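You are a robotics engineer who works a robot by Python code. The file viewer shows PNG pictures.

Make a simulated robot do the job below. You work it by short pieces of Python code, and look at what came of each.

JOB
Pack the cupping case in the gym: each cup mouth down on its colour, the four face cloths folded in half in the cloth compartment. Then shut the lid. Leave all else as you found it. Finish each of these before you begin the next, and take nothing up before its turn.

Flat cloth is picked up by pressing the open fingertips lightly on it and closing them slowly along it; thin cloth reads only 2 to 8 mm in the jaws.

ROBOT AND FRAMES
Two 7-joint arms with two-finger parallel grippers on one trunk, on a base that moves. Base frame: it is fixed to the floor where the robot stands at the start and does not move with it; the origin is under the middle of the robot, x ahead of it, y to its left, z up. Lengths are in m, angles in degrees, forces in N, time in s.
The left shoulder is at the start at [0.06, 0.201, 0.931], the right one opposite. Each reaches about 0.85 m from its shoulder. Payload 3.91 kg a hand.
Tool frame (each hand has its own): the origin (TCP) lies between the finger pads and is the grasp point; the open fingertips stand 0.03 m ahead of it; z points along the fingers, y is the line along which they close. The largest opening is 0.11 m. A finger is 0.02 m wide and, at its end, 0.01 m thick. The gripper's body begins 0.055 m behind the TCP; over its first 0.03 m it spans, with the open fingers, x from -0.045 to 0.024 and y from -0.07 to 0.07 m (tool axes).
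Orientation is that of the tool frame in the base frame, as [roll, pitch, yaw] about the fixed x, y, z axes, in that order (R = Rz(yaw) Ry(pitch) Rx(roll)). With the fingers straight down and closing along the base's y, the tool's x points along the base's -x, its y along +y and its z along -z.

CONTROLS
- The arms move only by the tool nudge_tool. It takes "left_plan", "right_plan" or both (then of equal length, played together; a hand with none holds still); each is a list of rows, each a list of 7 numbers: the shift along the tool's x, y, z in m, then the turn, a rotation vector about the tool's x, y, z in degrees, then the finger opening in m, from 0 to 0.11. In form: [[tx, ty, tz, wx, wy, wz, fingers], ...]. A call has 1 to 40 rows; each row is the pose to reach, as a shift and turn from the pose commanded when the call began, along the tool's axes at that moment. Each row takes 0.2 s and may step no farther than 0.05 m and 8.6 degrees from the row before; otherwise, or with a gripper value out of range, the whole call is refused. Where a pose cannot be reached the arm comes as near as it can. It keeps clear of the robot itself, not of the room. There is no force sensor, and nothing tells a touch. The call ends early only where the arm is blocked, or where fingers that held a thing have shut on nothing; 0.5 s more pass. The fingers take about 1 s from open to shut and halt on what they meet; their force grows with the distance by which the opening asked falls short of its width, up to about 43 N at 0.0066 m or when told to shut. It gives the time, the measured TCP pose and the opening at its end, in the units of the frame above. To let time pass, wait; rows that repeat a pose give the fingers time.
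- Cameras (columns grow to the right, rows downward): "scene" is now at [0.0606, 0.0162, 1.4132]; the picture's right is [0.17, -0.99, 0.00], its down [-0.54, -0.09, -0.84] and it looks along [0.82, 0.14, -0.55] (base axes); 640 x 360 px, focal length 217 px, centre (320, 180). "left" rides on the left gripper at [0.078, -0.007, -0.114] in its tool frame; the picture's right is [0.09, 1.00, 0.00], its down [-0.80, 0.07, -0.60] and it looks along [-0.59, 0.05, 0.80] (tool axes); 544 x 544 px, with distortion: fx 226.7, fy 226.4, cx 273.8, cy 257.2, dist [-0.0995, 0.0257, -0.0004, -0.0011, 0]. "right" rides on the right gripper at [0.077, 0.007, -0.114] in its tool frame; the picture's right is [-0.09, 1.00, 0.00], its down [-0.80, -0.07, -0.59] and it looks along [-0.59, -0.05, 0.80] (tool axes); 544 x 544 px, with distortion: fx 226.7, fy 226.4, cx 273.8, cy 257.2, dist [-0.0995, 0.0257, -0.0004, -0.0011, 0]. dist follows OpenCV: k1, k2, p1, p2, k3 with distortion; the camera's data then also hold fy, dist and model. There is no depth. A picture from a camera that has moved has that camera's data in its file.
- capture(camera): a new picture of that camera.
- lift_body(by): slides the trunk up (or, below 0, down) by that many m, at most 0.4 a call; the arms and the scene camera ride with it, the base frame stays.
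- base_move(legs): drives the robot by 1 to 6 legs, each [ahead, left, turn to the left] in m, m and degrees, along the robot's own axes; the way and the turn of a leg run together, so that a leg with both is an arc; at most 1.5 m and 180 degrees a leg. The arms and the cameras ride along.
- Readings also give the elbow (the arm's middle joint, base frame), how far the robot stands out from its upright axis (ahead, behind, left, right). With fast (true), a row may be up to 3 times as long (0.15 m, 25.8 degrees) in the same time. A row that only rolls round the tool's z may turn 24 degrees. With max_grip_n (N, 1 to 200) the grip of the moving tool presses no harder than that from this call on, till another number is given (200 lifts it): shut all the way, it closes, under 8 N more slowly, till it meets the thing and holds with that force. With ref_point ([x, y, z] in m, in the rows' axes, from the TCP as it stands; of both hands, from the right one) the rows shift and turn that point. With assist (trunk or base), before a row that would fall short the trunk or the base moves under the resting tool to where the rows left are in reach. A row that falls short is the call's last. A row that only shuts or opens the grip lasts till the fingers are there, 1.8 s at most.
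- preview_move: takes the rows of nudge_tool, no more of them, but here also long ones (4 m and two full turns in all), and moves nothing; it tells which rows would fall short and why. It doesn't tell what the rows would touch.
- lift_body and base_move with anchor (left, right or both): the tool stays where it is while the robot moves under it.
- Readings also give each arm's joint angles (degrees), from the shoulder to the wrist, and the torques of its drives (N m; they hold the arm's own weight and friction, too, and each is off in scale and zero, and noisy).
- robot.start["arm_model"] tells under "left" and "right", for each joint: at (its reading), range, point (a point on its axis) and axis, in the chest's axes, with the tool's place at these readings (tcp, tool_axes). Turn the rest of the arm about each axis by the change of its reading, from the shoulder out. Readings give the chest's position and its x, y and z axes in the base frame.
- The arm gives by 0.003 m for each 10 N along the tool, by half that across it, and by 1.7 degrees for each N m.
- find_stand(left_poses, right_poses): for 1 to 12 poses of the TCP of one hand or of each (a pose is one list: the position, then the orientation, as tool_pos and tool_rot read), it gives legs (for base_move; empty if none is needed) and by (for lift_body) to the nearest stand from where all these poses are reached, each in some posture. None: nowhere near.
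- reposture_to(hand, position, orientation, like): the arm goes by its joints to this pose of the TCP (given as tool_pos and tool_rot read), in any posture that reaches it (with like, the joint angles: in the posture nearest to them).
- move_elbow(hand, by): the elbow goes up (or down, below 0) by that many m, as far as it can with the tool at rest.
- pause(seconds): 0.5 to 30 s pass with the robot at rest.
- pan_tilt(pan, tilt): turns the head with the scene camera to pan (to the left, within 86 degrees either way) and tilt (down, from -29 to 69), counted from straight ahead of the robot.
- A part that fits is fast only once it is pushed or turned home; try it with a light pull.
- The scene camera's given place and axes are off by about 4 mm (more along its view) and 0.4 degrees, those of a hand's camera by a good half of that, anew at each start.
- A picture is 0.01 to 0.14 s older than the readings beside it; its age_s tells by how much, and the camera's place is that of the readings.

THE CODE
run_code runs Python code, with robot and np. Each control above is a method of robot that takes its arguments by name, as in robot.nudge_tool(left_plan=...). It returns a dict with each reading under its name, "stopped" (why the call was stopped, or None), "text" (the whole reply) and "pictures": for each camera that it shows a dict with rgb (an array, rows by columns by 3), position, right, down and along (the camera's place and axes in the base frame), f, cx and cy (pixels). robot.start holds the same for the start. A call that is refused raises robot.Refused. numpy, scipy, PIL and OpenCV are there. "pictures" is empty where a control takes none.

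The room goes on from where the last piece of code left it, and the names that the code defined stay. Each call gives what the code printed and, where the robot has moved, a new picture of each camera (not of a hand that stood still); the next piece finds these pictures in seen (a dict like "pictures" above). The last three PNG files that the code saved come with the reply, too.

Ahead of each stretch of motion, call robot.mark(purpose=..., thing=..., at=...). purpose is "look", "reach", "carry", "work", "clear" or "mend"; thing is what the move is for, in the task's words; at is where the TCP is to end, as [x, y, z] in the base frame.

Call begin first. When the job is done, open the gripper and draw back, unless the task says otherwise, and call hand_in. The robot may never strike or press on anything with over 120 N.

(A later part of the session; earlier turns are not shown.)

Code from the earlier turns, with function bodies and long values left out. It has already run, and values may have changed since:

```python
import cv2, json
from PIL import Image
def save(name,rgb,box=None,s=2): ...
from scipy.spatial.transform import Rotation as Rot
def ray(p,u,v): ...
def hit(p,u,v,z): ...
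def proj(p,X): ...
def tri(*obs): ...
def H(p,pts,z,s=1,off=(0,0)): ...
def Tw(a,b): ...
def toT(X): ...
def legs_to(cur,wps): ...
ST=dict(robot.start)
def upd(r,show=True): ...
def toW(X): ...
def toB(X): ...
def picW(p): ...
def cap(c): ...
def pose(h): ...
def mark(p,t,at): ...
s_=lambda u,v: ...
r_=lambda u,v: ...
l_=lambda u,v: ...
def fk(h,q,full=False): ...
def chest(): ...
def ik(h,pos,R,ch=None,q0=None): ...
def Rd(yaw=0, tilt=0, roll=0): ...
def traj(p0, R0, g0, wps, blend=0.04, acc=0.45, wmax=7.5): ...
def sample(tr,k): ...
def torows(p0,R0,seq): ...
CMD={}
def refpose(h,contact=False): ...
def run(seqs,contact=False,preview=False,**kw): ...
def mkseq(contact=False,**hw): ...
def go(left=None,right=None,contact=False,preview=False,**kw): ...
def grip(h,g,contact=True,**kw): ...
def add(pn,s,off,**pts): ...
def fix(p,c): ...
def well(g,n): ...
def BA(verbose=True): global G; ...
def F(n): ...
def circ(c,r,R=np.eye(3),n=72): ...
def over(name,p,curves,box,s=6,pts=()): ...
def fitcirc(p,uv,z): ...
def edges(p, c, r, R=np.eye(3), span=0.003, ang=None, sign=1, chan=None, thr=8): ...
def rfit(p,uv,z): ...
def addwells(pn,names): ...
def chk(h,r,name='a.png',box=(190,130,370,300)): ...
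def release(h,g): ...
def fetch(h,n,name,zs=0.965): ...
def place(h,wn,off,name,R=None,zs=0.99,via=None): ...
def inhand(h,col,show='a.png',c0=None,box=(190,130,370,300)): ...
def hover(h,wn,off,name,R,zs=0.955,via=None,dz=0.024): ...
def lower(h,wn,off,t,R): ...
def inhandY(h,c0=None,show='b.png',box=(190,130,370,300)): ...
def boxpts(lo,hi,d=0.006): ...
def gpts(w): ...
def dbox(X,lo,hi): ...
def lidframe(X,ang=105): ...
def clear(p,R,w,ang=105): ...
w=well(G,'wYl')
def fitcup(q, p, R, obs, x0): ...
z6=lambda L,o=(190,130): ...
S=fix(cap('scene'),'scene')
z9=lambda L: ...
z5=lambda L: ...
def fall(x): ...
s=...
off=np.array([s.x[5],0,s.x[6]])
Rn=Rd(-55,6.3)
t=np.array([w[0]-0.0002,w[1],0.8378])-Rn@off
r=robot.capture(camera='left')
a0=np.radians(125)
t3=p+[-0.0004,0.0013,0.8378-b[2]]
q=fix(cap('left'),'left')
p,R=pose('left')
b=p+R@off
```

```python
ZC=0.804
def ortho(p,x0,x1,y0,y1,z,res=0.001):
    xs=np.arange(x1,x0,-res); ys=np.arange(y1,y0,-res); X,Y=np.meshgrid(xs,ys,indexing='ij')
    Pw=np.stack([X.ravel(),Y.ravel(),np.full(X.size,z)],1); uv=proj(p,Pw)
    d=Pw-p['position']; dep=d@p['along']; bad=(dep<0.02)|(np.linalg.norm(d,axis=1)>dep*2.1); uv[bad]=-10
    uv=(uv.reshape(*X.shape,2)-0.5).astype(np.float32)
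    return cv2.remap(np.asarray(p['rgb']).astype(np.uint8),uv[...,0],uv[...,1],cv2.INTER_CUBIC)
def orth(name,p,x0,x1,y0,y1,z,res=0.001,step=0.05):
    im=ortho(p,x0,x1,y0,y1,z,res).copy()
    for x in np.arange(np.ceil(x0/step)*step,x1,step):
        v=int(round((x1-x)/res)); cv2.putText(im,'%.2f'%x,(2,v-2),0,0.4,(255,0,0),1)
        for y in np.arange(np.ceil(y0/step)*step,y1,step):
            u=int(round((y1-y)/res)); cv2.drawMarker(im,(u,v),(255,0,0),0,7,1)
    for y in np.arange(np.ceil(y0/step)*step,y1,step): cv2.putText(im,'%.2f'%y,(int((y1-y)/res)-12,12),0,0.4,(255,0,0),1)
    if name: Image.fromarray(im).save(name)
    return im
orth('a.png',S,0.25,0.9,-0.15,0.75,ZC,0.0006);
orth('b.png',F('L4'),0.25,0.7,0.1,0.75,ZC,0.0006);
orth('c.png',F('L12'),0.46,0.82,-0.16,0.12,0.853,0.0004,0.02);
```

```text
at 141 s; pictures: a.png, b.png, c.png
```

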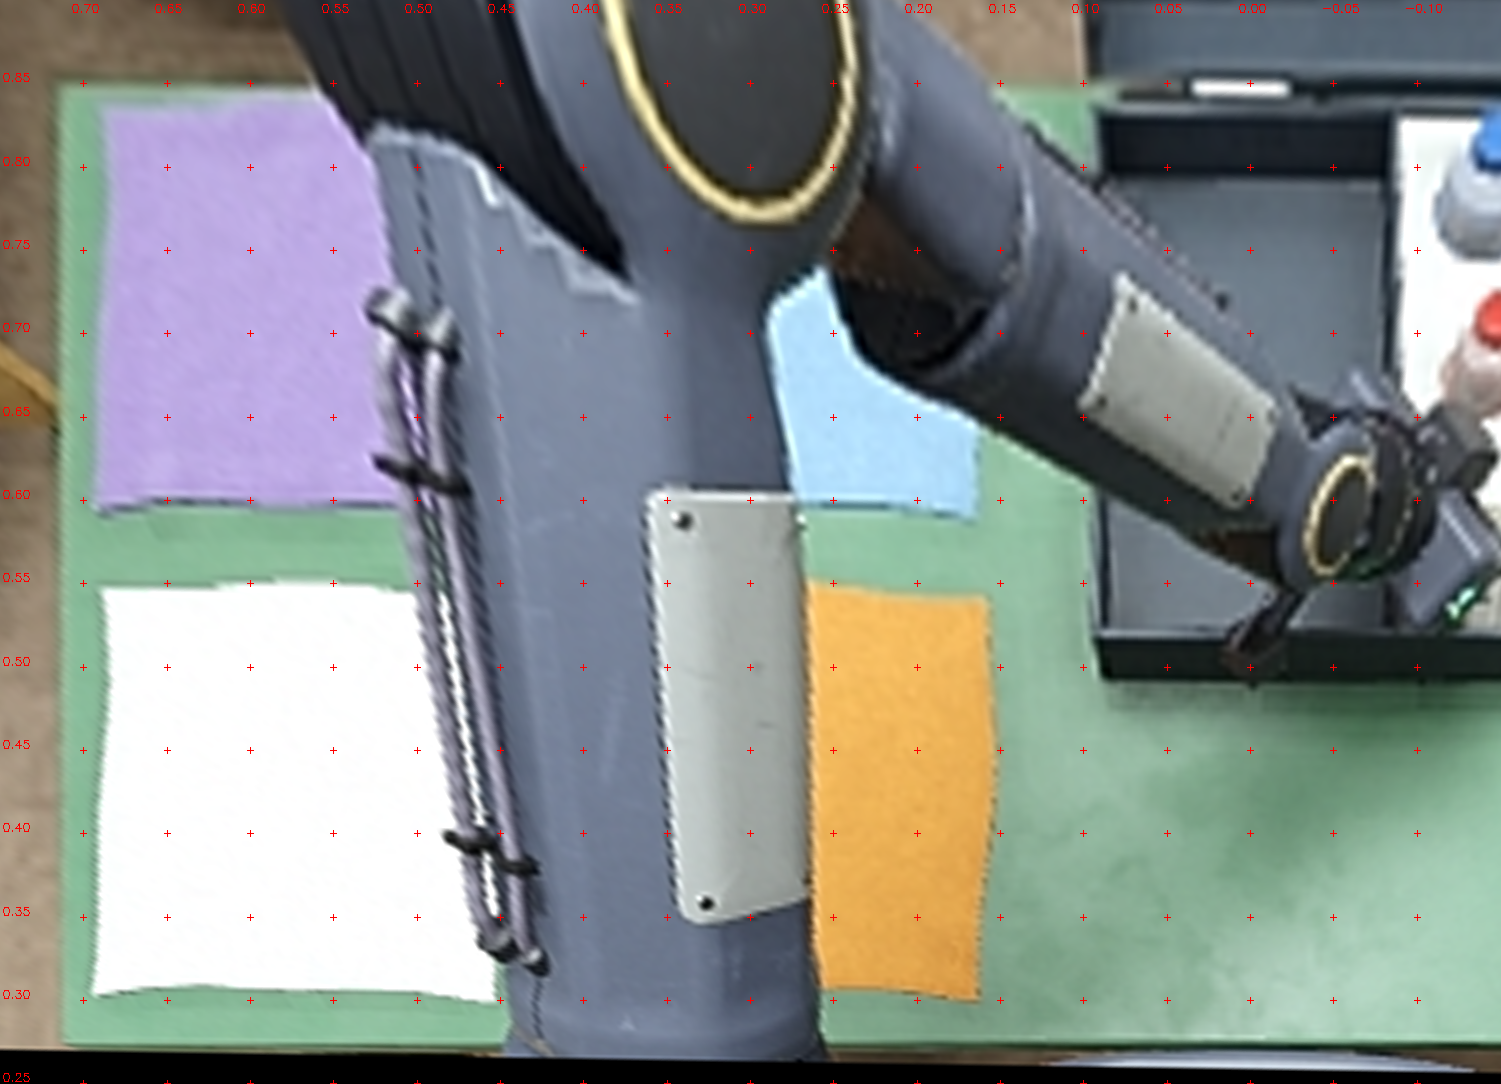

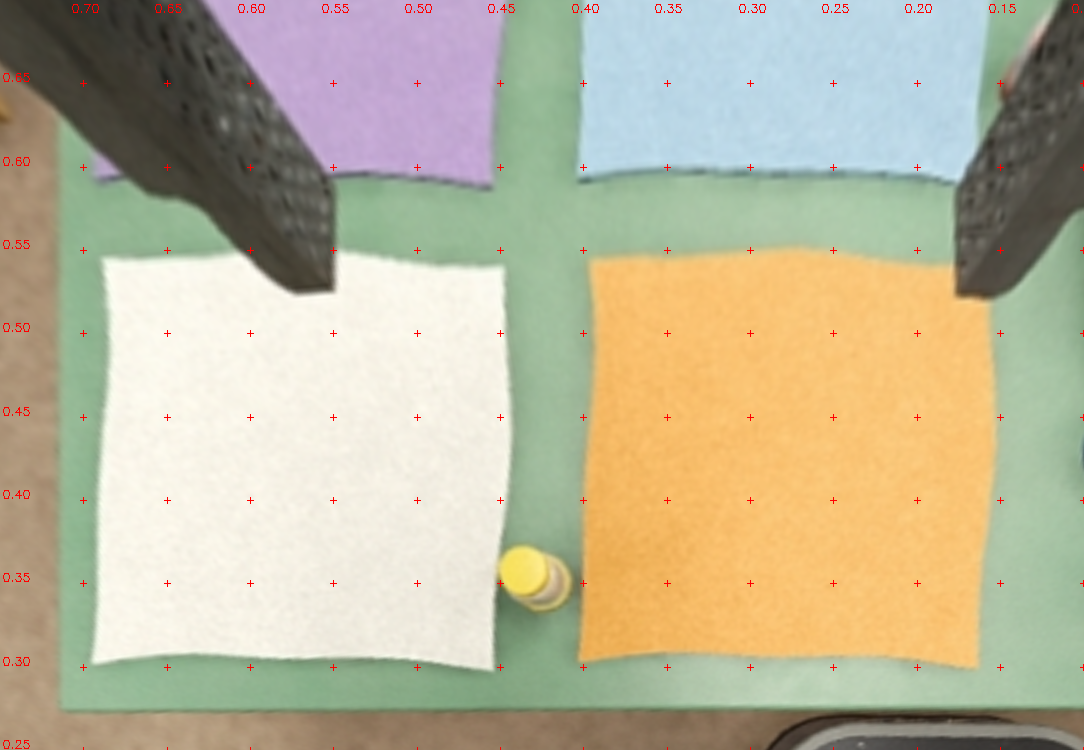

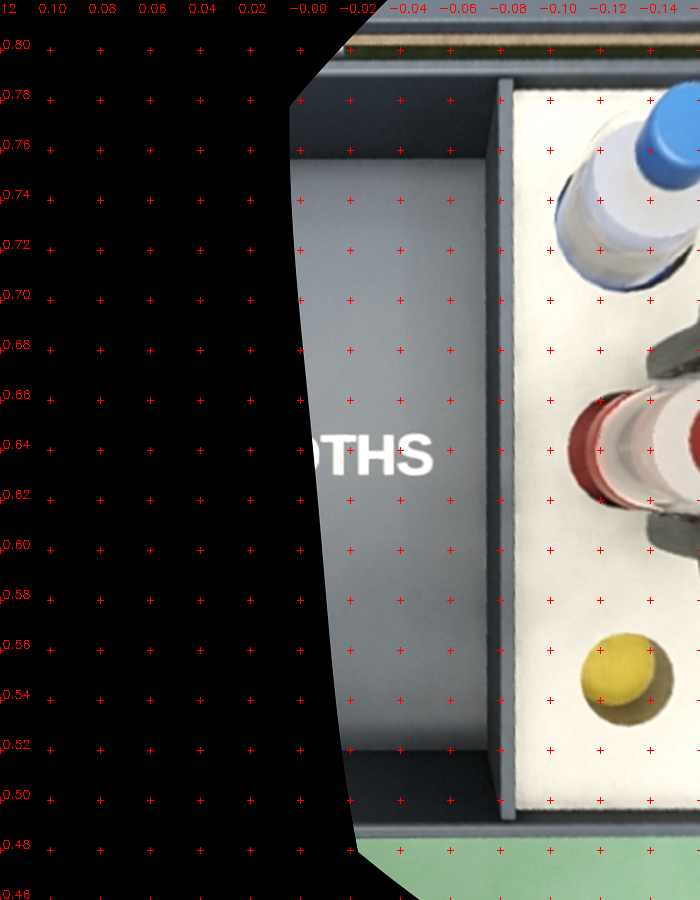

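```python
TILT=dict(left=12,right=22); TIP=np.array([0.005,0,0.03]); HALF=0.095
def pair(c,psi,half=None):
    half=HALF if half is None else half; out={}
    for h,sg in(('left',1),('right',-1)):
        R=Rd(psi,TILT[h]); tip=np.array(c,float)+sg*half*np.array([np.cos(np.radians(psi)),np.sin(np.radians(psi)),0])
        p=tip-R@TIP; p[2]=c[2]-(R@np.array([0.01,0,0.03]))[2]; out[h]=(p,R)
    return out
def segd(a,b,c,d):
    s=np.linspace(0,1,25)[:,None]; A=a+(b-a)*s; B=c+(d-c)*s; return np.linalg.norm(A[:,None]-B[None],axis=2).min()
def armseg(h,q,ch):
    pos,Rt,pts=fk(h,q,True); W=lambda x:ch[1]@x+ch[0]
    return [(W(pts[1]),W(pts[3])),(W(pts[3]),W(pts[5])),(W(pts[5]),W(pos-Rt[:,2]*0.1))]
def check(path,ch=None):
    ch=ch or chest(); q0={'left':[0,45,0,90,-25,45,60],'right':[-20,45,0,90,-25,45,-20]}
    from scipy.spatial import cKDTree
    for c,psi in path:
        pp=pair(c,psi); sol={h:ik(h,*pp[h],ch,q0[h]) for h in pp}
        for h in pp: q0[h]=sol[h][0]
        d=min(segd(*a,*b) for a in armseg('left',sol['left'][0],ch) for b in armseg('right',sol['right'][0],ch))
        X={h:gpts(0.03)@pp[h][1].T+pp[h][0] for h in pp}; dh=cKDTree(X['left']).query(X['right'])[0].min()
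        print(np.array(c),psi,'L',sol['left'][0],sol['left'][1],'R',sol['right'][0],sol['right'][1],'arms %.3f hands %.3f'%(d,dh),'lid',clear(*pp['left'],0.03)['lid'])
drop=[((0.60,0.21,0.95),25),((0.64,0.12,0.93),0),((0.64,0.04,0.89),0),((0.64,-0.035,0.84),0),((0.64,-0.035,0.92),0)]
check([((0.424,0.275,0.802),90),((0.424,0.275,0.94),90),((0.52,0.25,0.95),55)]+drop)
print('blue'); check([((0.714,0.275,0.802),90),((0.70,0.275,0.94),90),((0.66,0.25,0.95),55)]+drop,(np.array([0.068,0.08,1.109]),np.eye(3)))
```

```text
[0.424 0.275 0.802] 90 L [ -5.  47. -39. 119. -14.   9.  83.] 0.0 R [-33.  70.   9.  97. -31.  14. -24.] 0.0 arms 0.211 hands 0.052 lid 0.3769
[0.424 0.275 0.94 ] 90 L [-23.  22. -49. 120. -23.  35.  86.] 0.0 R [-32.  52.  18.  98. -25.  32. -26.] 0.0 arms 0.208 hands 0.052 lid 0.4048
[0.52 0.25 0.95] 55 L [-12.  34. -29.  96. -18.  42.  56.] 0.0 R [-49.  50.  -2.  98. -20.  26.   7.] 0.0 arms 0.200 hands 0.052 lid 0.2767
[0.6  0.21 0.95] 25 L [ -8.  47. -16.  73. -17.  50.  32.] 0.0 R [-59.  56. -17.  89. -15.  31.  33.] 0.0 arms 0.153 hands 0.052 lid 0.1453
[0.64 0.12 0.93] 0 L [-13.  60.  -8.  57. -18.  55.  17.] 0.0 R [-62.  61. -28.  88. -10.  33.  52.] 0.0 arms 0.118 hands 0.052 lid 0.0612
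[0.64 0.04 0.89] 0 L [-19.  69.  -9.  52. -18.  54.  24.] 0.0 R [-56.  58. -30. 101. -13.  20.  48.] 0.0 arms 0.130 hands 0.052 lid 0.0507
[ 0.64  -0.035  0.84 ] 0 L [-23.  82.  -9.  40. -17.  55.  30.] 0.0 R [-48.  60. -31. 109. -16.   6.  45.] 0.0 arms 0.127 hands 0.052 lid 0.0452
[ 0.64  -0.035  0.92 ] 0 L [-25.  75.  -9.  40. -17.  63.  29.] 0.0 R [-51.  47. -31. 109. -17.  18.  42.] 0.0 arms 0.119 hands 0.052 lid 0.0585
blue
[0.714 0.275 0.802] 90 L [  1.  73. -14.  48. -22.  58.  97.] 0.0 R [-13.  92.  17.  27. -17.  62. -70.] 0.0 arms 0.205 hands 0.052 lid 0.1663
[0.7   0.275 0.94 ] 90 L [ -4.  57. -14.  54. -22.  69.  95.] 0.0 R [-16.  75.  17.  37. -16.  68. -63.] 0.0 arms 0.213 hands 0.052 lid 0.1938
[0.66 0.25 0.95] 55 L [ -4.  55.  -6.  58. -28.  63.  67.] 0.0 R [-30.  53.  -2.  82. -10.  35. -21.] 0.0 arms 0.207 hands 0.052 lid 0.1824
[0.6  0.21 0.95] 25 L [ -7.  50.   1.  72. -34.  55.  50.] 0.0 R [-60.  49. -27. 102.  -2.  24.  16.] 0.0 arms 0.180 hands 0.052 lid 0.1453
[0.64 0.12 0.93] 0 L [-13.  67.   8.  50. -34.  61.  30.] 0.0 R [-63.  56. -38. 101.   4.  25.  33.] 0.0 arms 0.133 hands 0.052 lid 0.0612
[0.64 0.04 0.89] 0 L [-20.  78.   8.  39. -34.  63.  35.] 0.0 R [-52.  53. -36. 110.   1.  12.  27.] 0.0 arms 0.137 hands 0.052 lid 0.0507
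[ 0.64  -0.035  0.84 ] 0 L [-26.  98.   9.  10. -33.  72.  33.] 0.0 R [-37.  54. -32. 115.  -5.  -0.  21.] 0.0 arms 0.125 hands 0.052 lid 0.0452
[ 0.64  -0.035  0.92 ] 0 L [-28.  92.   9.   9. -33.  79.  32.] 0.0 R [-44.  42. -37. 116.  -6.  13.  21.] 0.0 arms 0.125 hands 0.052 lid 0.0585
at 141 s; pictures: none, as the robot has not moved
```

```python
from scipy.spatial import cKDTree
def handgap(sq):
    return min(cKDTree(gpts(a[2])[::3]@a[1].T+a[0]).query(gpts(b[2])[::3]@b[1].T+b[0])[0].min() for a,b in zip(sq['left'],sq['right']))
mark("clear","the last yellow cup",pose('left')[0]+[0,0,0.08])
release('left',0.048)
p,R=pose('left'); pr,Rr=pose('right')
CO=np.array([0.4238,0.275]); PS=89.0
pp=pair((*CO,0.855),PS)
wl=[(p+[0,0.002,0.075],R,0.048,0.15,0.02),([0.50,0.12,0.98],Rd(10,8),0.046,0.22,0.08),(pp['left'][0]+[0,0,0.03],pp['left'][1],0.045,0.22,0.02),(pp['left'][0],pp['left'][1],0.045,0.1)]
wr=[([0.38,-0.2,0.99],Rd(30,7),0.046,0.1,0.05),(pp['right'][0]+[0,-0.04,0.04],pp['right'][1],0.045,0.22,0.03),(pp['right'][0],pp['right'][1],0.045,0.1)]
sq=mkseq(left=wl,right=wr); print(len(sq['left']),'gap',handgap(sq)); pv=run(sq,preview=True); print(pv)
assert handgap(sq)>0.035 and 'every row' in pv
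mark("reach","the orange face cloth",pair((*CO,0.802),PS)['left'][0])
run(sq)
S=fix(cap('scene'),'scene'); save('a.png',S['rgb'],(280,190,430,290),8)
```

```text
left at [ 0.5519 -0.1362  0.8871] err mm [ 0.   0.8 -0. ] deg [-0.1  0.  -0. ] w 0.0477 q [-43.0, 69.5, -13.0, 73.7, -2.6, 43.8, -15.4]
25 gap 0.052343893202804574
every row is in reach
left at [0.4265 0.3694 0.8863] err mm [ 1.1  0.7 -0.1] deg [-0.1 -0.2 -0.1] w 0.0447 q [-21.2, 44.7, -56.7, 121.2, 22.5, 17.6, 46.9]
right at [0.4198 0.1744 0.8859] err mm [-2.3  1.  -0.7] deg [-0.1  0.2  0.1] w 0.0454 q [-25.3, 64.5, 23.0, 100.2, -51.6, 24.7, -5.4]
at 148 s; pictures: scene, right, left, a.png
```

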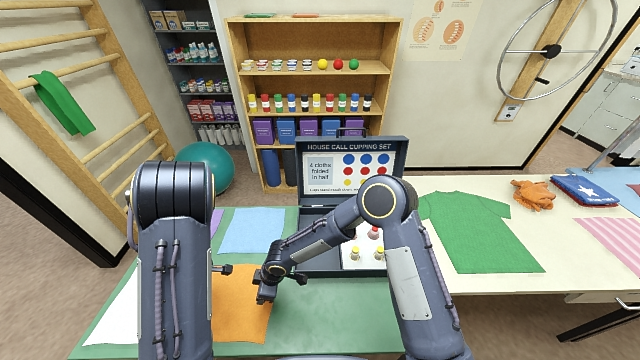

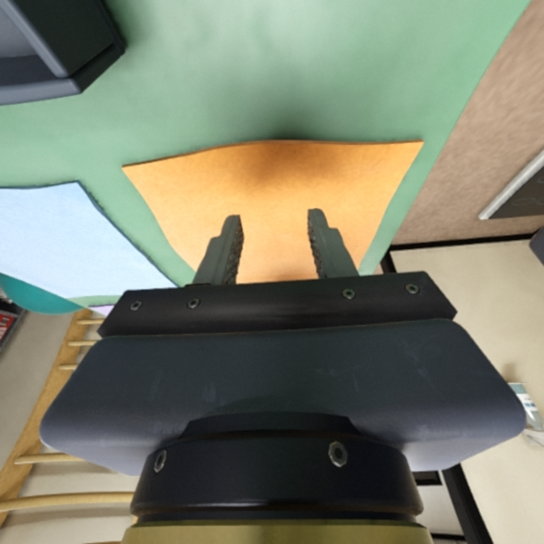

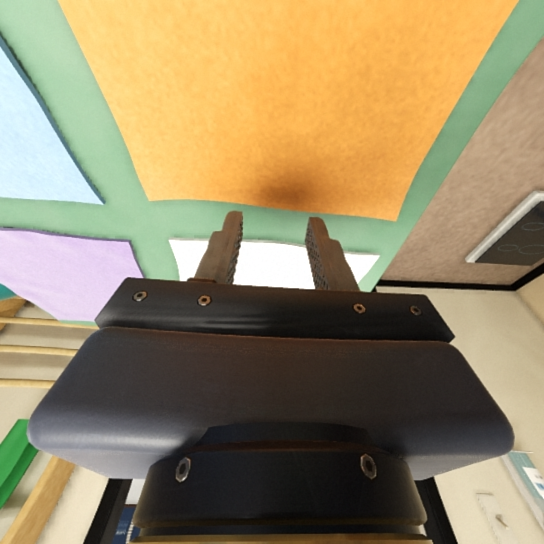

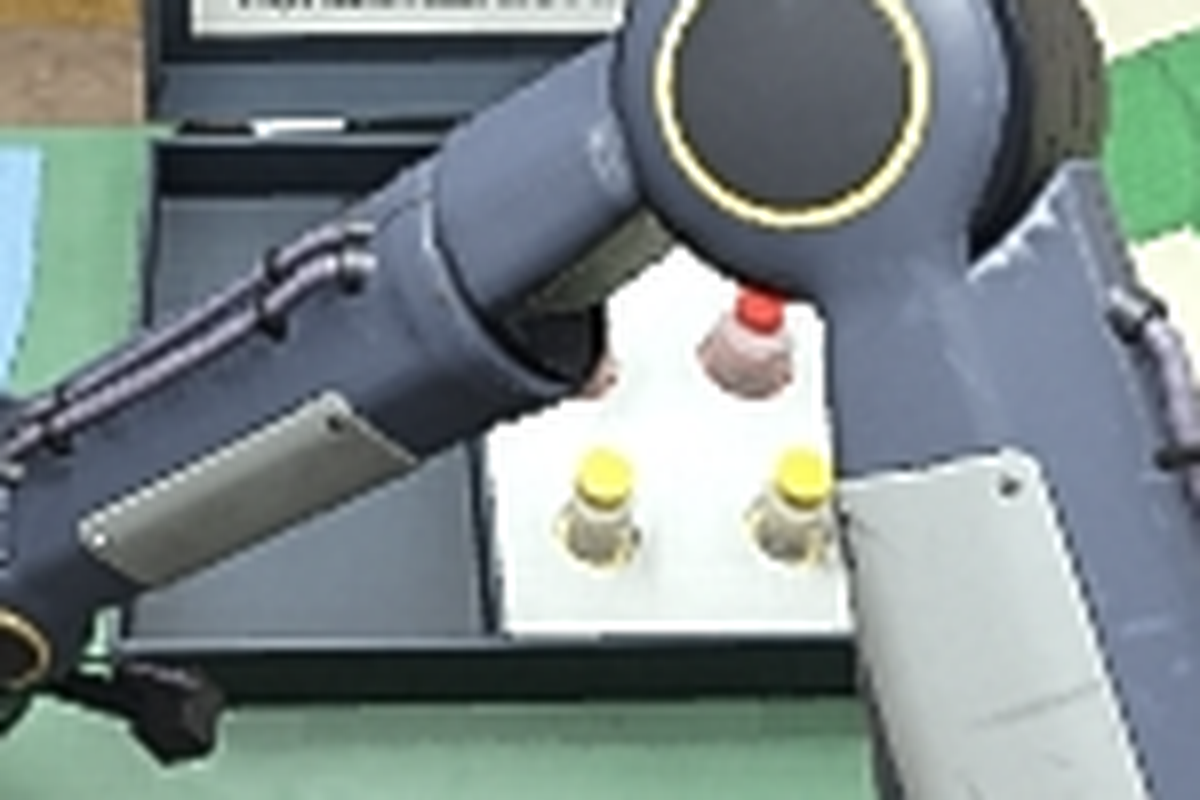

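```python
def gopair(path,g,contact=False,**kw):
    wp={h:[] for h in('left','right')}
    for it in path:
        pp=pair(it[0],it[1],it[4] if len(it)>4 else None)
        for h in wp: wp[h].append((*pp[h],g,it[2],it[3] if len(it)>3 else 0.04))
    return go(left=wp['left'],right=wp['right'],contact=contact,**kw)
def tipz(h):
    p,R=pose(h); return (p+R@np.array([0.01,0,0.03])).round(4)
gopair([((*CO,0.815),PS,0.08,0),((*CO,0.8015),PS,0.03)],0.045)
print(tipz('left'),tipz('right'),ST['left_joint torques'],ST['right_joint torques'])
def both(name='a.png',box=(72,60,472,320),s=2):
    ims=[np.asarray(cap(h)['rgb'])[box[1]:box[3],box[0]:box[2]] for h in('left','right')]; save(name,np.hstack(ims),None,s)
both()
```

```text
left at [0.4251 0.3679 0.8345] err mm [-0.3 -0.7  1.6] deg [-0.2 -0.2 -0.1] w 0.0447 q [-11.1, 50.1, -46.3, 119.9, 25.5, 9.1, 45.3]
right at [0.4222 0.1729 0.8353] err mm [ 0.2 -0.6  2.2] deg [-0.  -0.2  0.1] w 0.0454 q [-26.7, 70.5, 17.6, 98.6, -56.9, 18.1, -1.9]
[0.4252 0.3642 0.8031] [0.4223 0.1748 0.8037] [-3.64, -11.25, -1.41, -1.74, -0.08, -0.2, -0.09] [-3.4, -9.73, 2.56, -2.08, -0.09, -0.02, -0.07]
at 149 s; pictures: scene, right, left, a.png
```

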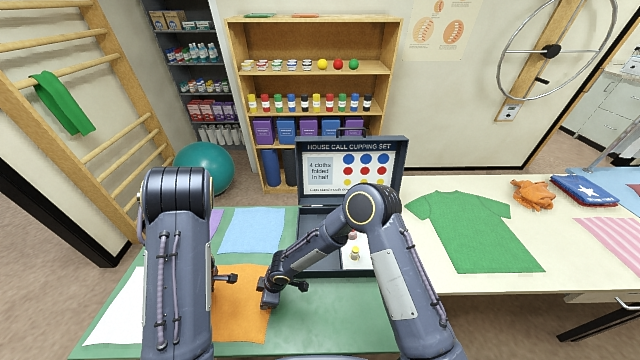

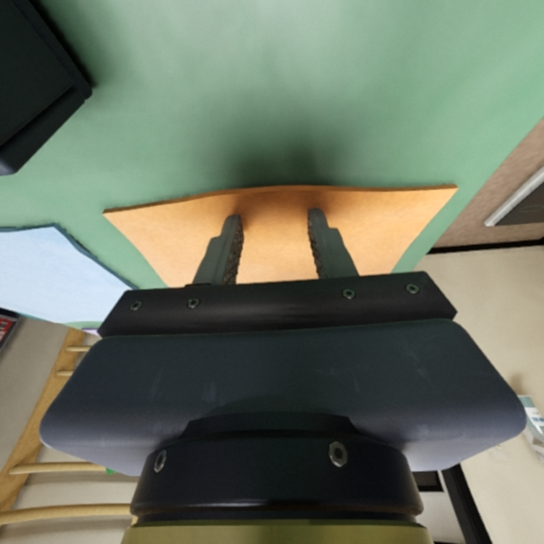

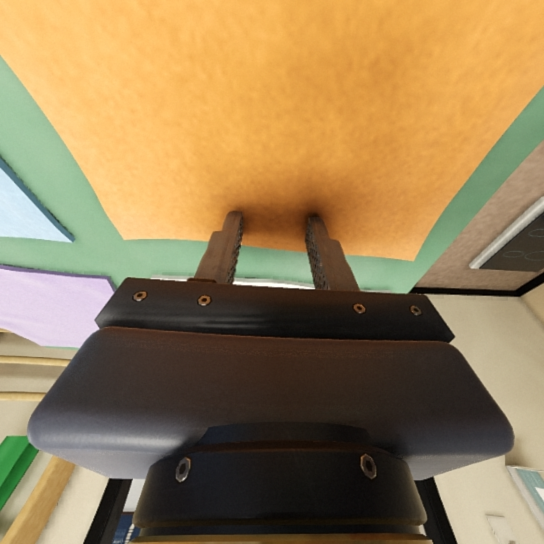

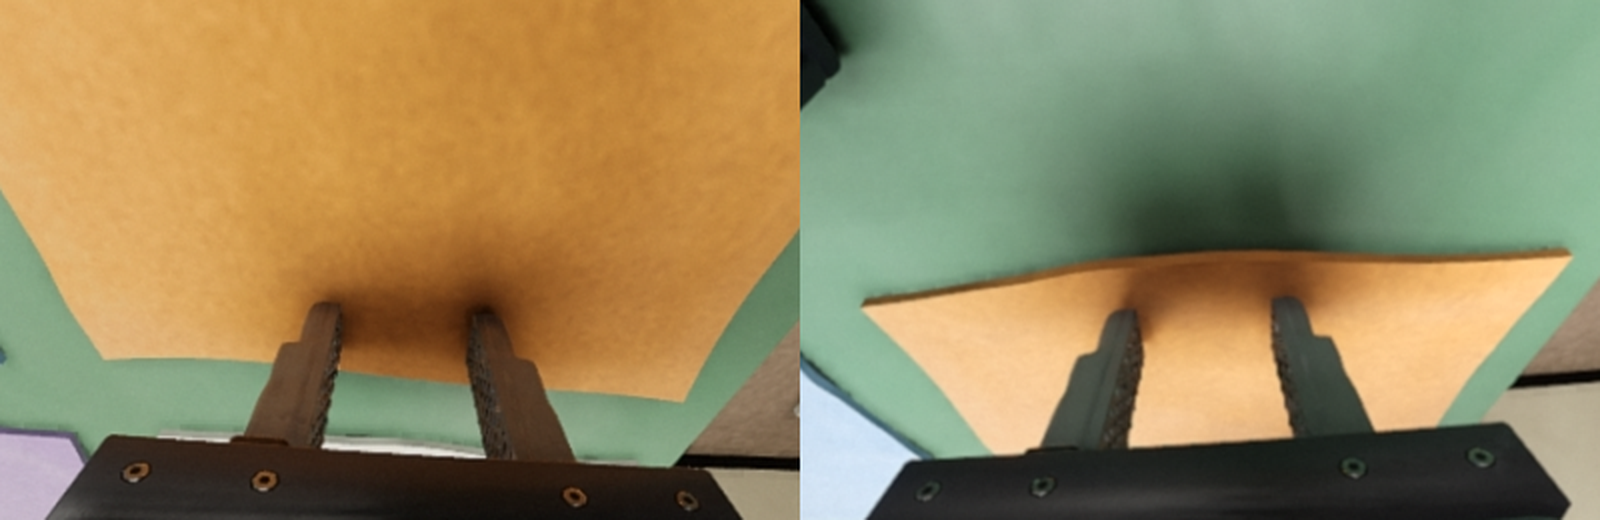

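```python
def pinch(g0=0.045):
    gs=list(np.arange(g0-0.008,0.011,-0.008))+[0.0,0.0]
    return run({h:[(*CMD[h],g) for g in gs] for h in('left','right')},True,max_grip_n=200)
mark("work","the orange face cloth",pose('left')[0])
t0=ST['t']; pinch(); print(ST['t']-t0,tipz('left'),tipz('right'))
both()
```

```text
STOPPED stopped in row 4 (left hand): the held thing left the tool; the commanded pose is now the measured one
t: 152.3
left_tool_pos: [0.8283, -0.4159, 0.8351]
left_tool_rot: [-179.8, 12.0, 53.6]
left_gripper_width: 0.0127
left_joint angles: [-11.7, 50.2, -46.7, 120.0, 25.5, 9.2, 45.5]
left_joint torques: [-4.73, -12.18, -1.04, -1.16, -0.03, -0.04, -0.07]
left_elbow: [0.945, -0.325, 1.33]
right_tool_pos: [0.9434, -0.2588, 0.8359]
right_tool_rot: [179.9, 22.0, 54.0]
right_gripper_width: 0.0139
right_joint angles: [-26.2, 70.5, 18.2, 98.6, -56.5, 18.7, -2.5]
right_joint torques: [-4.24, -11.01, 3.04, -1.88, -0.09, -0.4, 0.04]
right_elbow: [1.114, -0.035, 1.263]
left joints allow a turn about the tool's 
left at [0.4258 0.3679 0.8351] err mm [ 0.3 -0.8  2.2] deg [-0.  -0.2 -0.2] w 0.0127 q [-11.7, 50.2, -46.7, 120.0, 25.5, 9.2, 45.5]
right at [0.4223 0.1731 0.8359] err mm [ 0.2 -0.3  2.8] deg [0.  0.1 0.2] w 0.0139 q [-26.2, 70.5, 18.2, 98.6, -56.5, 18.7, -2.5]
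3.1000000000000227 [0.4258 0.3643 0.8037] [0.4222 0.1751 0.8043]
at 152 s; pictures: scene, right, left, a.png
```

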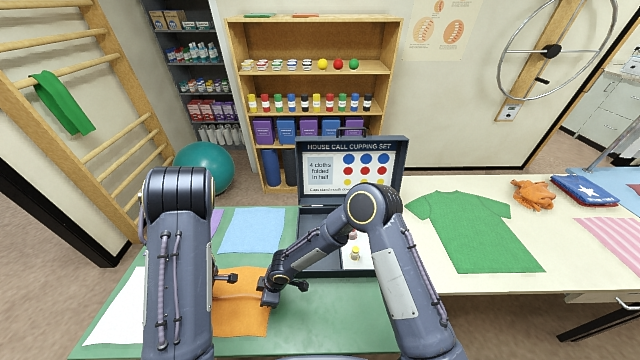

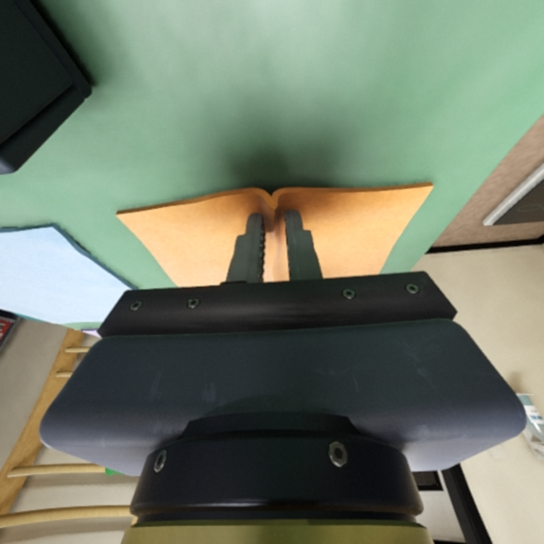

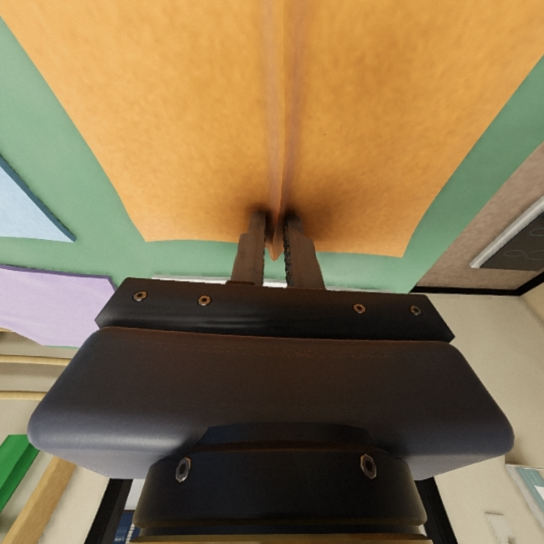

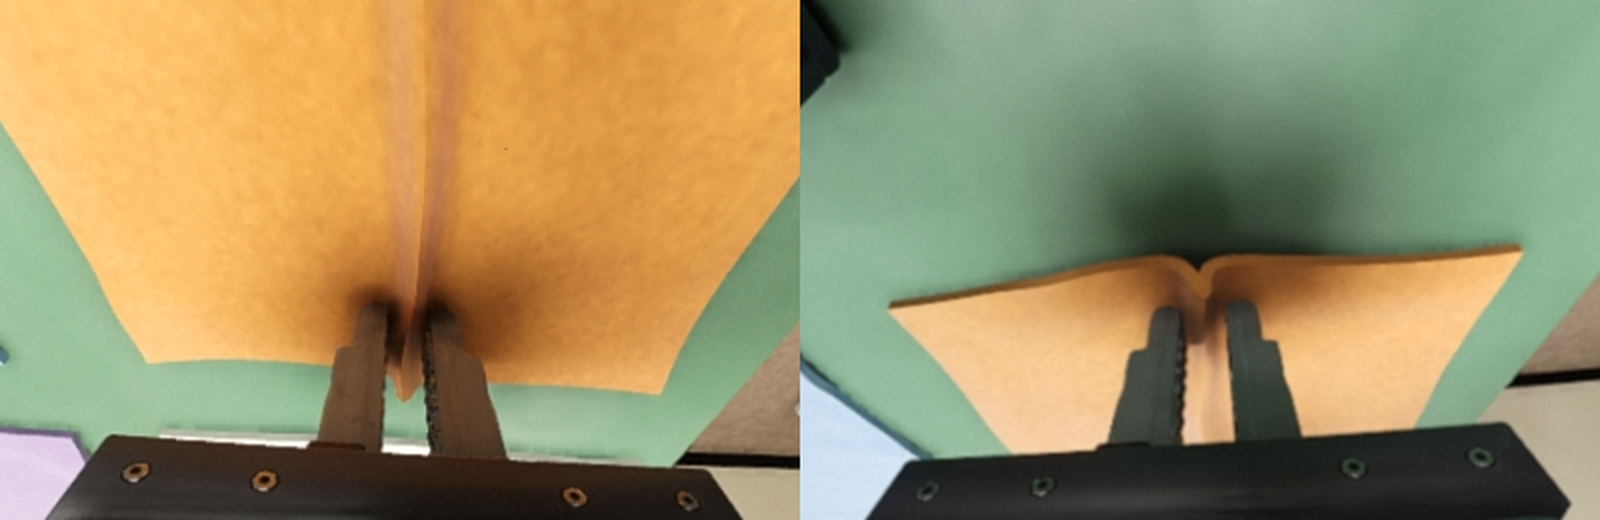

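```python
def resync():
    for h in('left','right'): CMD[h]=pose(h)
resync()
r=run({h:[(CMD[h][0]-[0,0,0.001],CMD[h][1],0.0)]*4 for h in('left','right')},True)
print(tipz('left'),tipz('right')); both()
```

```text
left at [0.4259 0.3681 0.8347] err mm [0.1 0.2 0.6] deg [-0.1  0.  -0.1] w 0.0042 q [-11.3, 50.2, -46.5, 119.9, 25.5, 9.1, 45.3]
right at [0.4225 0.1732 0.8352] err mm [0.2 0.  0.3] deg [ 0.1 -0.  -0. ] w 0.0055 q [-26.2, 70.7, 18.1, 98.5, -56.5, 18.6, -2.5]
[0.4259 0.3644 0.8033] [0.4225 0.1752 0.8036]
at 153 s; pictures: scene, right, left, a.png
```

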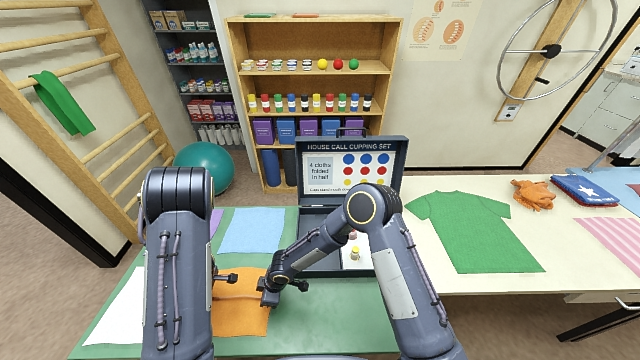

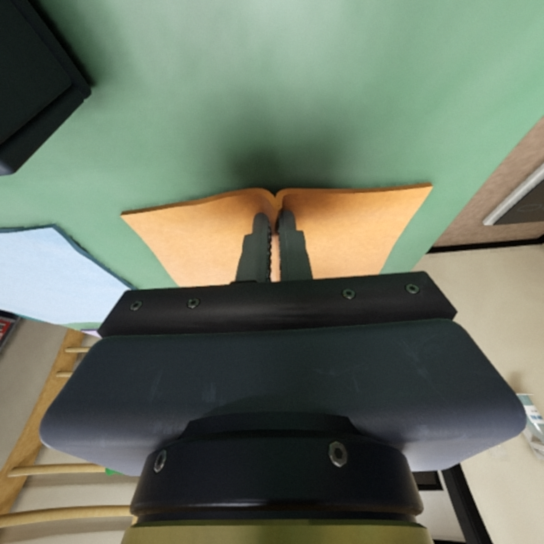

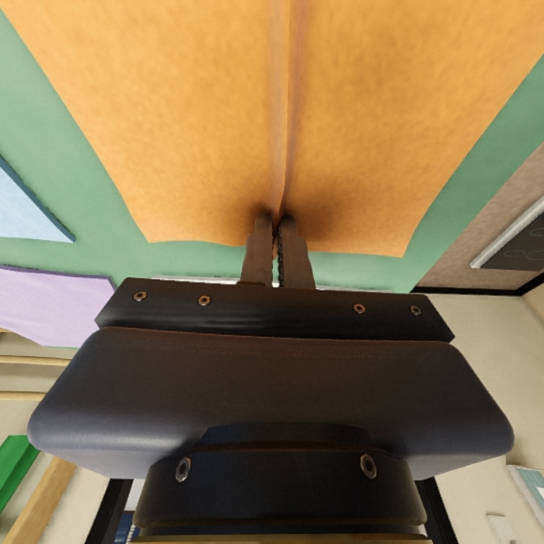

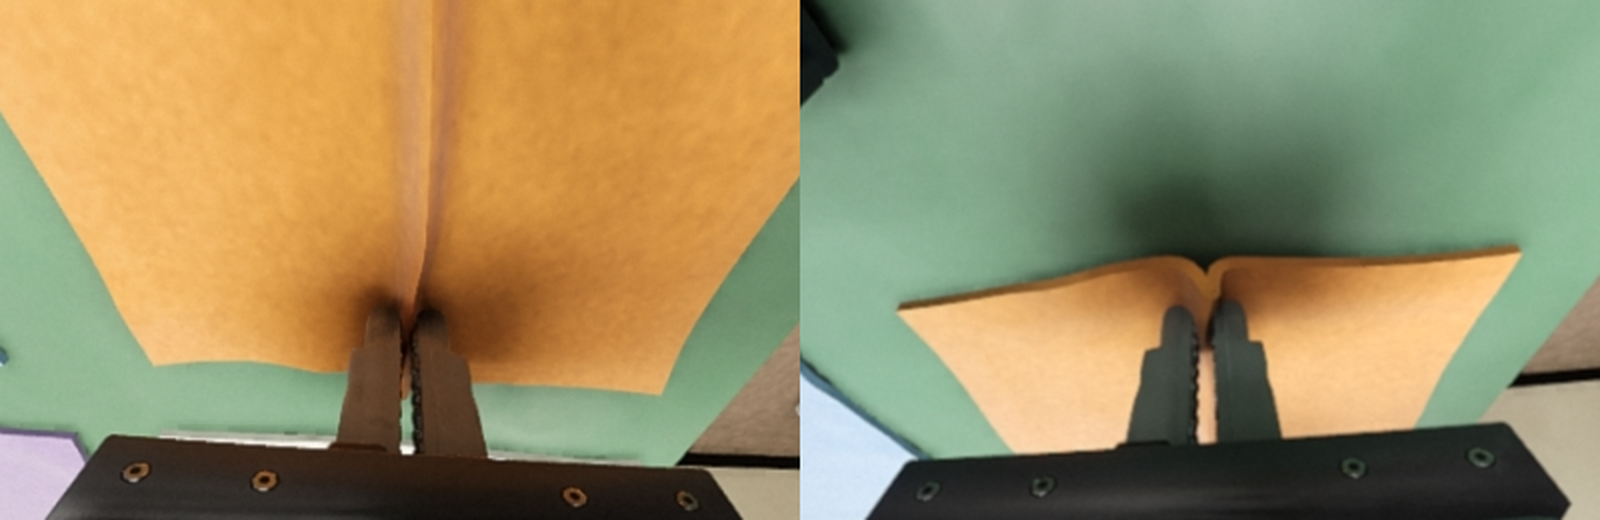

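```python
Rz=lambda a:Rot.from_euler('z',a,degrees=True).as_matrix()
def seqpair(c0,psi0,path,g,wmax=6.0):
    tr=traj(np.array(c0,float),Rz(psi0),g,[(it[0],Rz(it[1]),g,it[2],it[3] if len(it)>3 else 0.04) for it in path],acc=0.3,wmax=wmax)
    k=int(np.ceil(tr['T'][-1]/0.2)); sq={'left':[],'right':[]}
    for c,R,_ in sample(tr,k):
        pp=pair(c,np.degrees(np.arctan2(R[1,0],R[0,0])))
        for h in sq: sq[h].append((*pp[h],g))
    return sq
path=[((*CO,0.94),PS,0.1,0.03),((0.58,0.235,0.945),30,0.15,0.06),((0.64,0.135,0.935),0,0.12)]
sq=seqpair((*CO,0.8028),PS,path,0.0); print(len(sq['left'])); pv=run(sq,True,preview=True); print(pv)
assert 'every row' in pv
mark("carry","the orange face cloth",pair((0.64,-0.035,0.84),0)['left'][0])
run(sq,True)
S=fix(cap('scene'),'scene'); save('b.png',S['rgb'],(200,150,430,330),5); both()
```

```text
25
every row is in reach
left at [0.7339 0.1344 0.966 ] err mm [ 0.2 -0.6 -0.4] deg [ 0.1 -0.  -0.2] w 0.0042 q [-21.9, 61.9, -29.9, 58.4, 5.7, 53.6, 3.9]
right at [0.5384 0.1345 0.9658] err mm [-0.  -0.5 -0.8] deg [-0.1 -0.1  0.2] w 0.0051 q [-49.9, 57.7, -7.3, 86.6, -37.7, 40.1, 71.6]
at 159 s; pictures: scene, right, left, b.png, a.png
```

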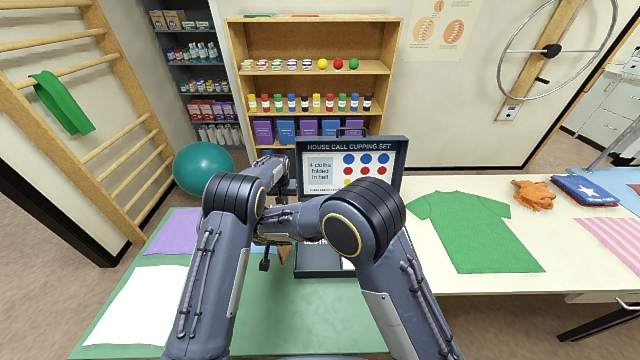

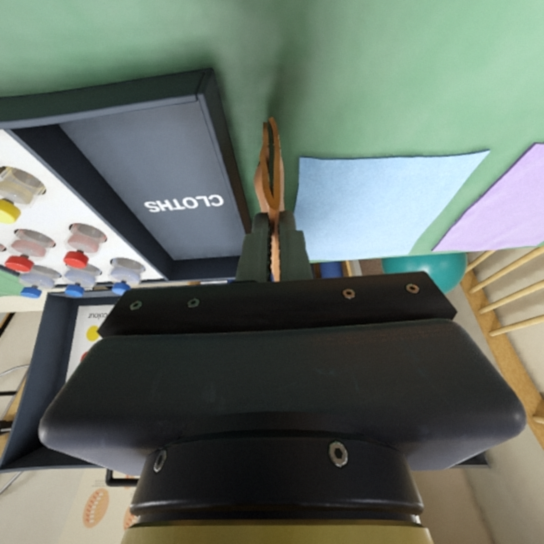

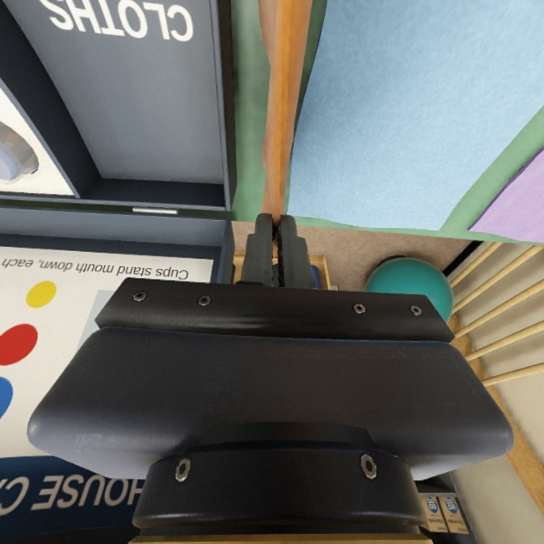

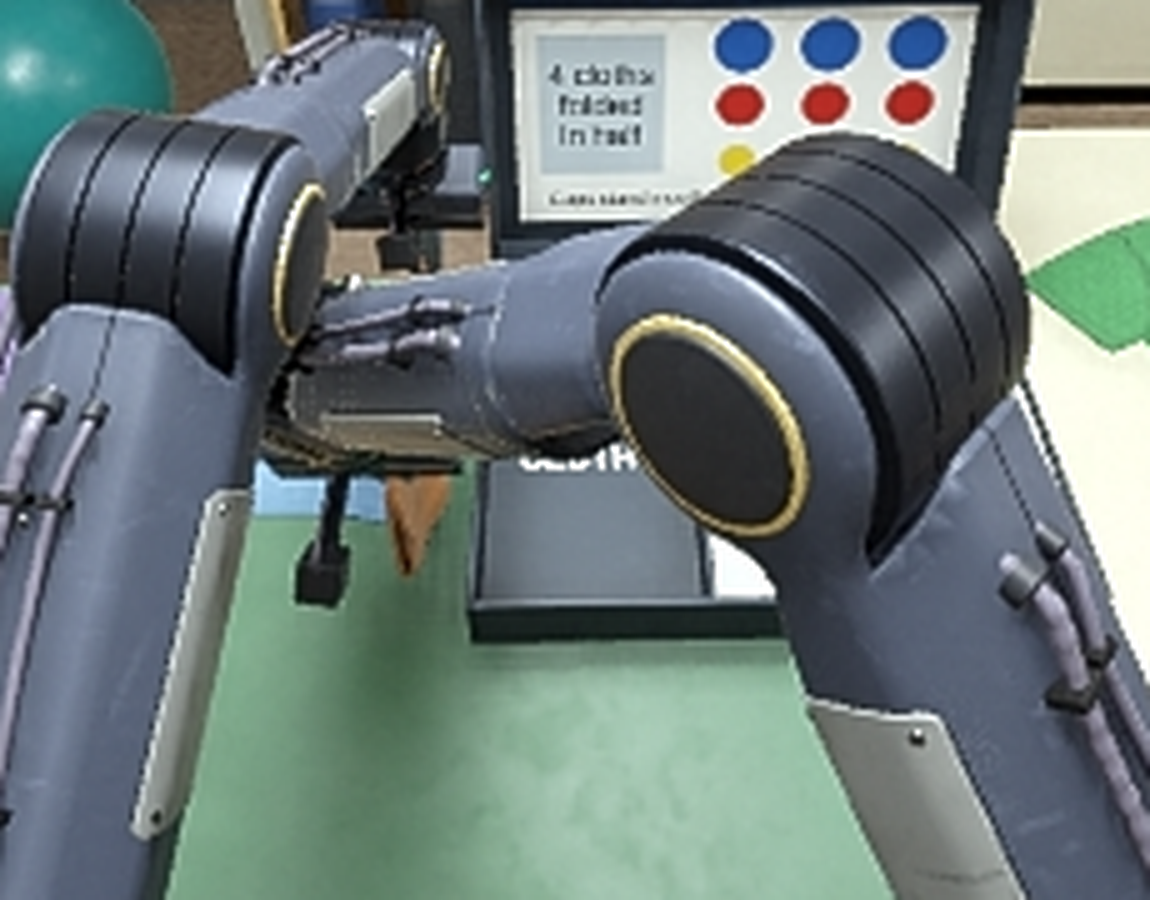

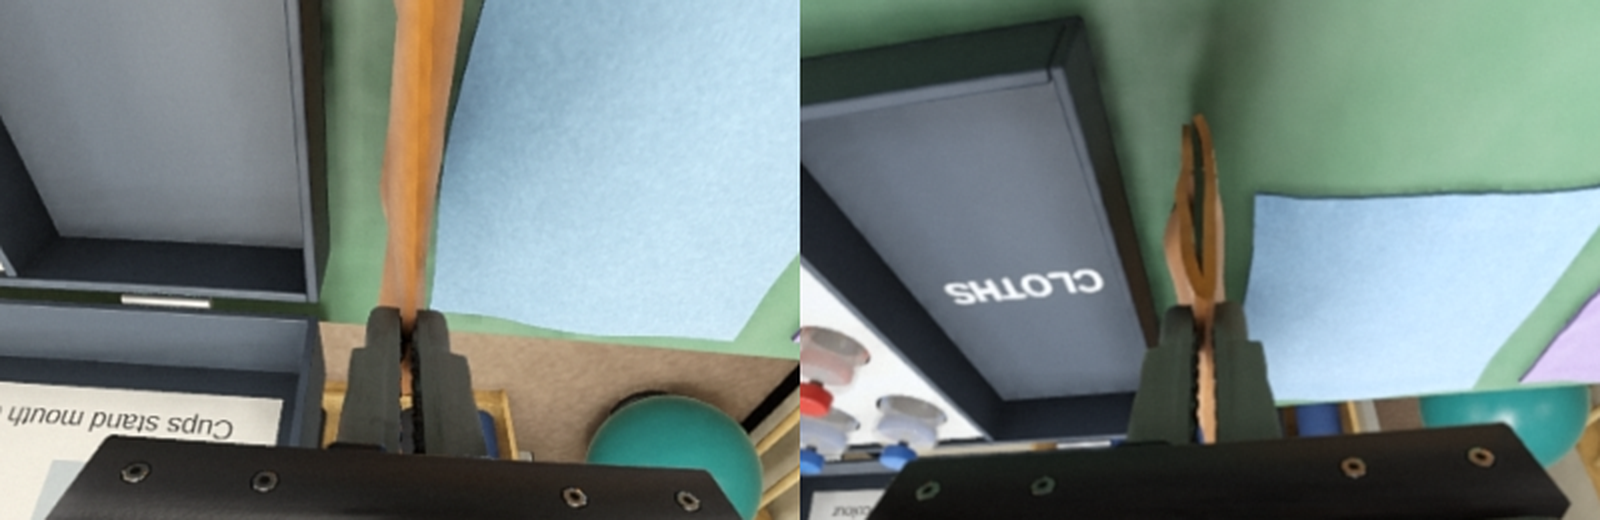

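```python
LAY=[((0.64,0.08,0.912),0,0.08,0.03),((0.64,0.01,0.872),0,0.08,0.03),((0.64,-0.042,0.842),0,0.05)]
sq=seqpair((0.64,0.135,0.935),0,LAY,0.0); pv=run(sq,True,preview=True); print(pv)
assert 'every row' in pv
run(sq,True)
S=fix(cap('scene'),'scene'); both(box=(122,0,522,300))
```

```text
every row is in reach
left at [ 0.7339 -0.0417  0.8724] err mm [ 0.2  0.3 -1. ] deg [ 0.1 -0.  -0.2] w 0.0042 q [-30.5, 84.7, -30.5, 39.2, 8.5, 55.5, 21.2]
right at [ 0.5388 -0.0418  0.8724] err mm [ 0.5  0.2 -1.2] deg [-0.  -0.1 -0.2] w 0.0051 q [-43.8, 57.7, -26.9, 110.3, -49.0, 6.9, 74.9]
at 163 s; pictures: scene, right, left, a.png
```

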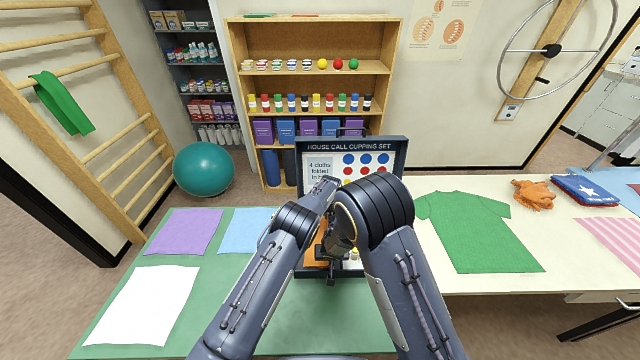

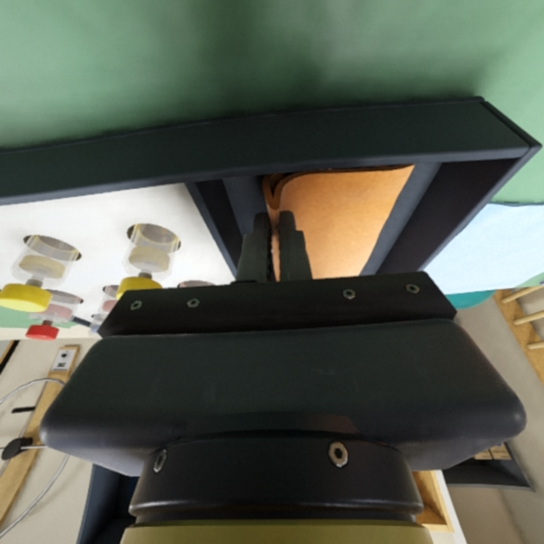

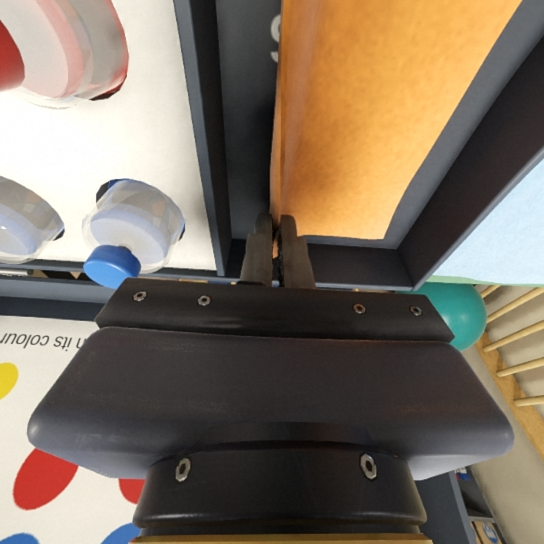

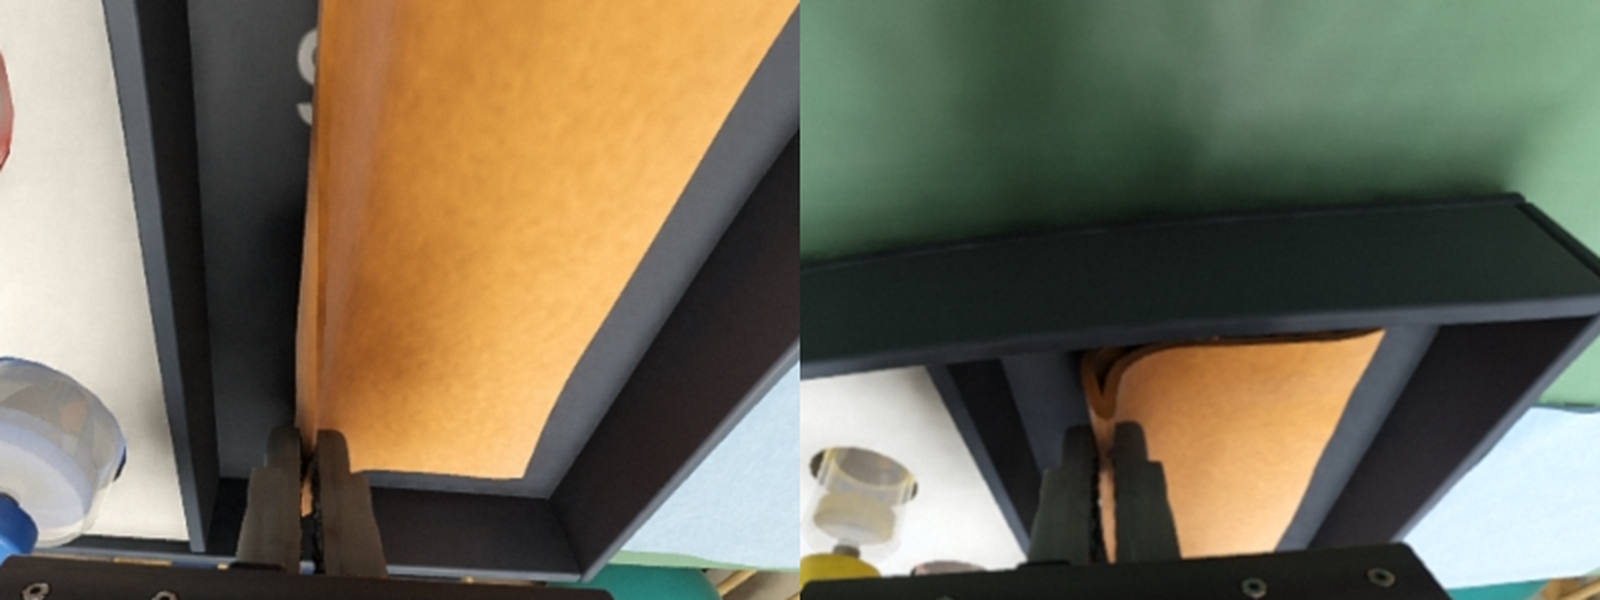

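```python
def letgo(c,name,to=(0.64,0.02,0.935)):
    mark("clear",name,pair(to,0)['left'][0])
    run({h:[(*CMD[h],0.022)] for h in('left','right')},True)
    sq=seqpair(c,0,[((c[0],c[1],0.90),0,0.08,0.02),(to,0,0.15)],0.022); run(sq,True)
letgo((0.64,-0.042,0.842),"the orange face cloth")
both(box=(122,0,522,300))
ql=fix(cap('left'),'left'); qr=fix(cap('right'),'right')
save('b.png',np.hstack([orth(None,q_,0.47,0.81,-0.11,0.11,0.817,0.0004,0.02) for q_ in(ql,qr)]),None,1)
```

```text
left at [ 0.7341 -0.0419  0.8724] err mm [ 0.5  0.1 -1. ] deg [ 0.1  0.1 -0.2] w 0.0221 q [-30.4, 84.8, -30.5, 38.9, 8.5, 55.7, 21.2]
right at [ 0.5378 -0.0418  0.8727] err mm [-0.6  0.2 -0.9] deg [-0.   0.  -0.2] w 0.0221 q [-43.9, 57.6, -26.9, 110.5, -49.0, 6.9, 74.9]
left at [0.7336 0.0203 0.9659] err mm [-0.   0.3 -0.5] deg [ 0.1  0.1 -0.2] w 0.0221 q [-30.2, 70.2, -30.7, 48.8, 6.8, 59.0, 15.0]
right at [0.5382 0.0206 0.965 ] err mm [-0.2  0.6 -1.6] deg [-0.   0.  -0.2] w 0.0221 q [-43.2, 46.3, -11.9, 103.7, -43.0, 30.0, 68.9]
at 166 s; pictures: scene, right, left, a.png, b.png
```

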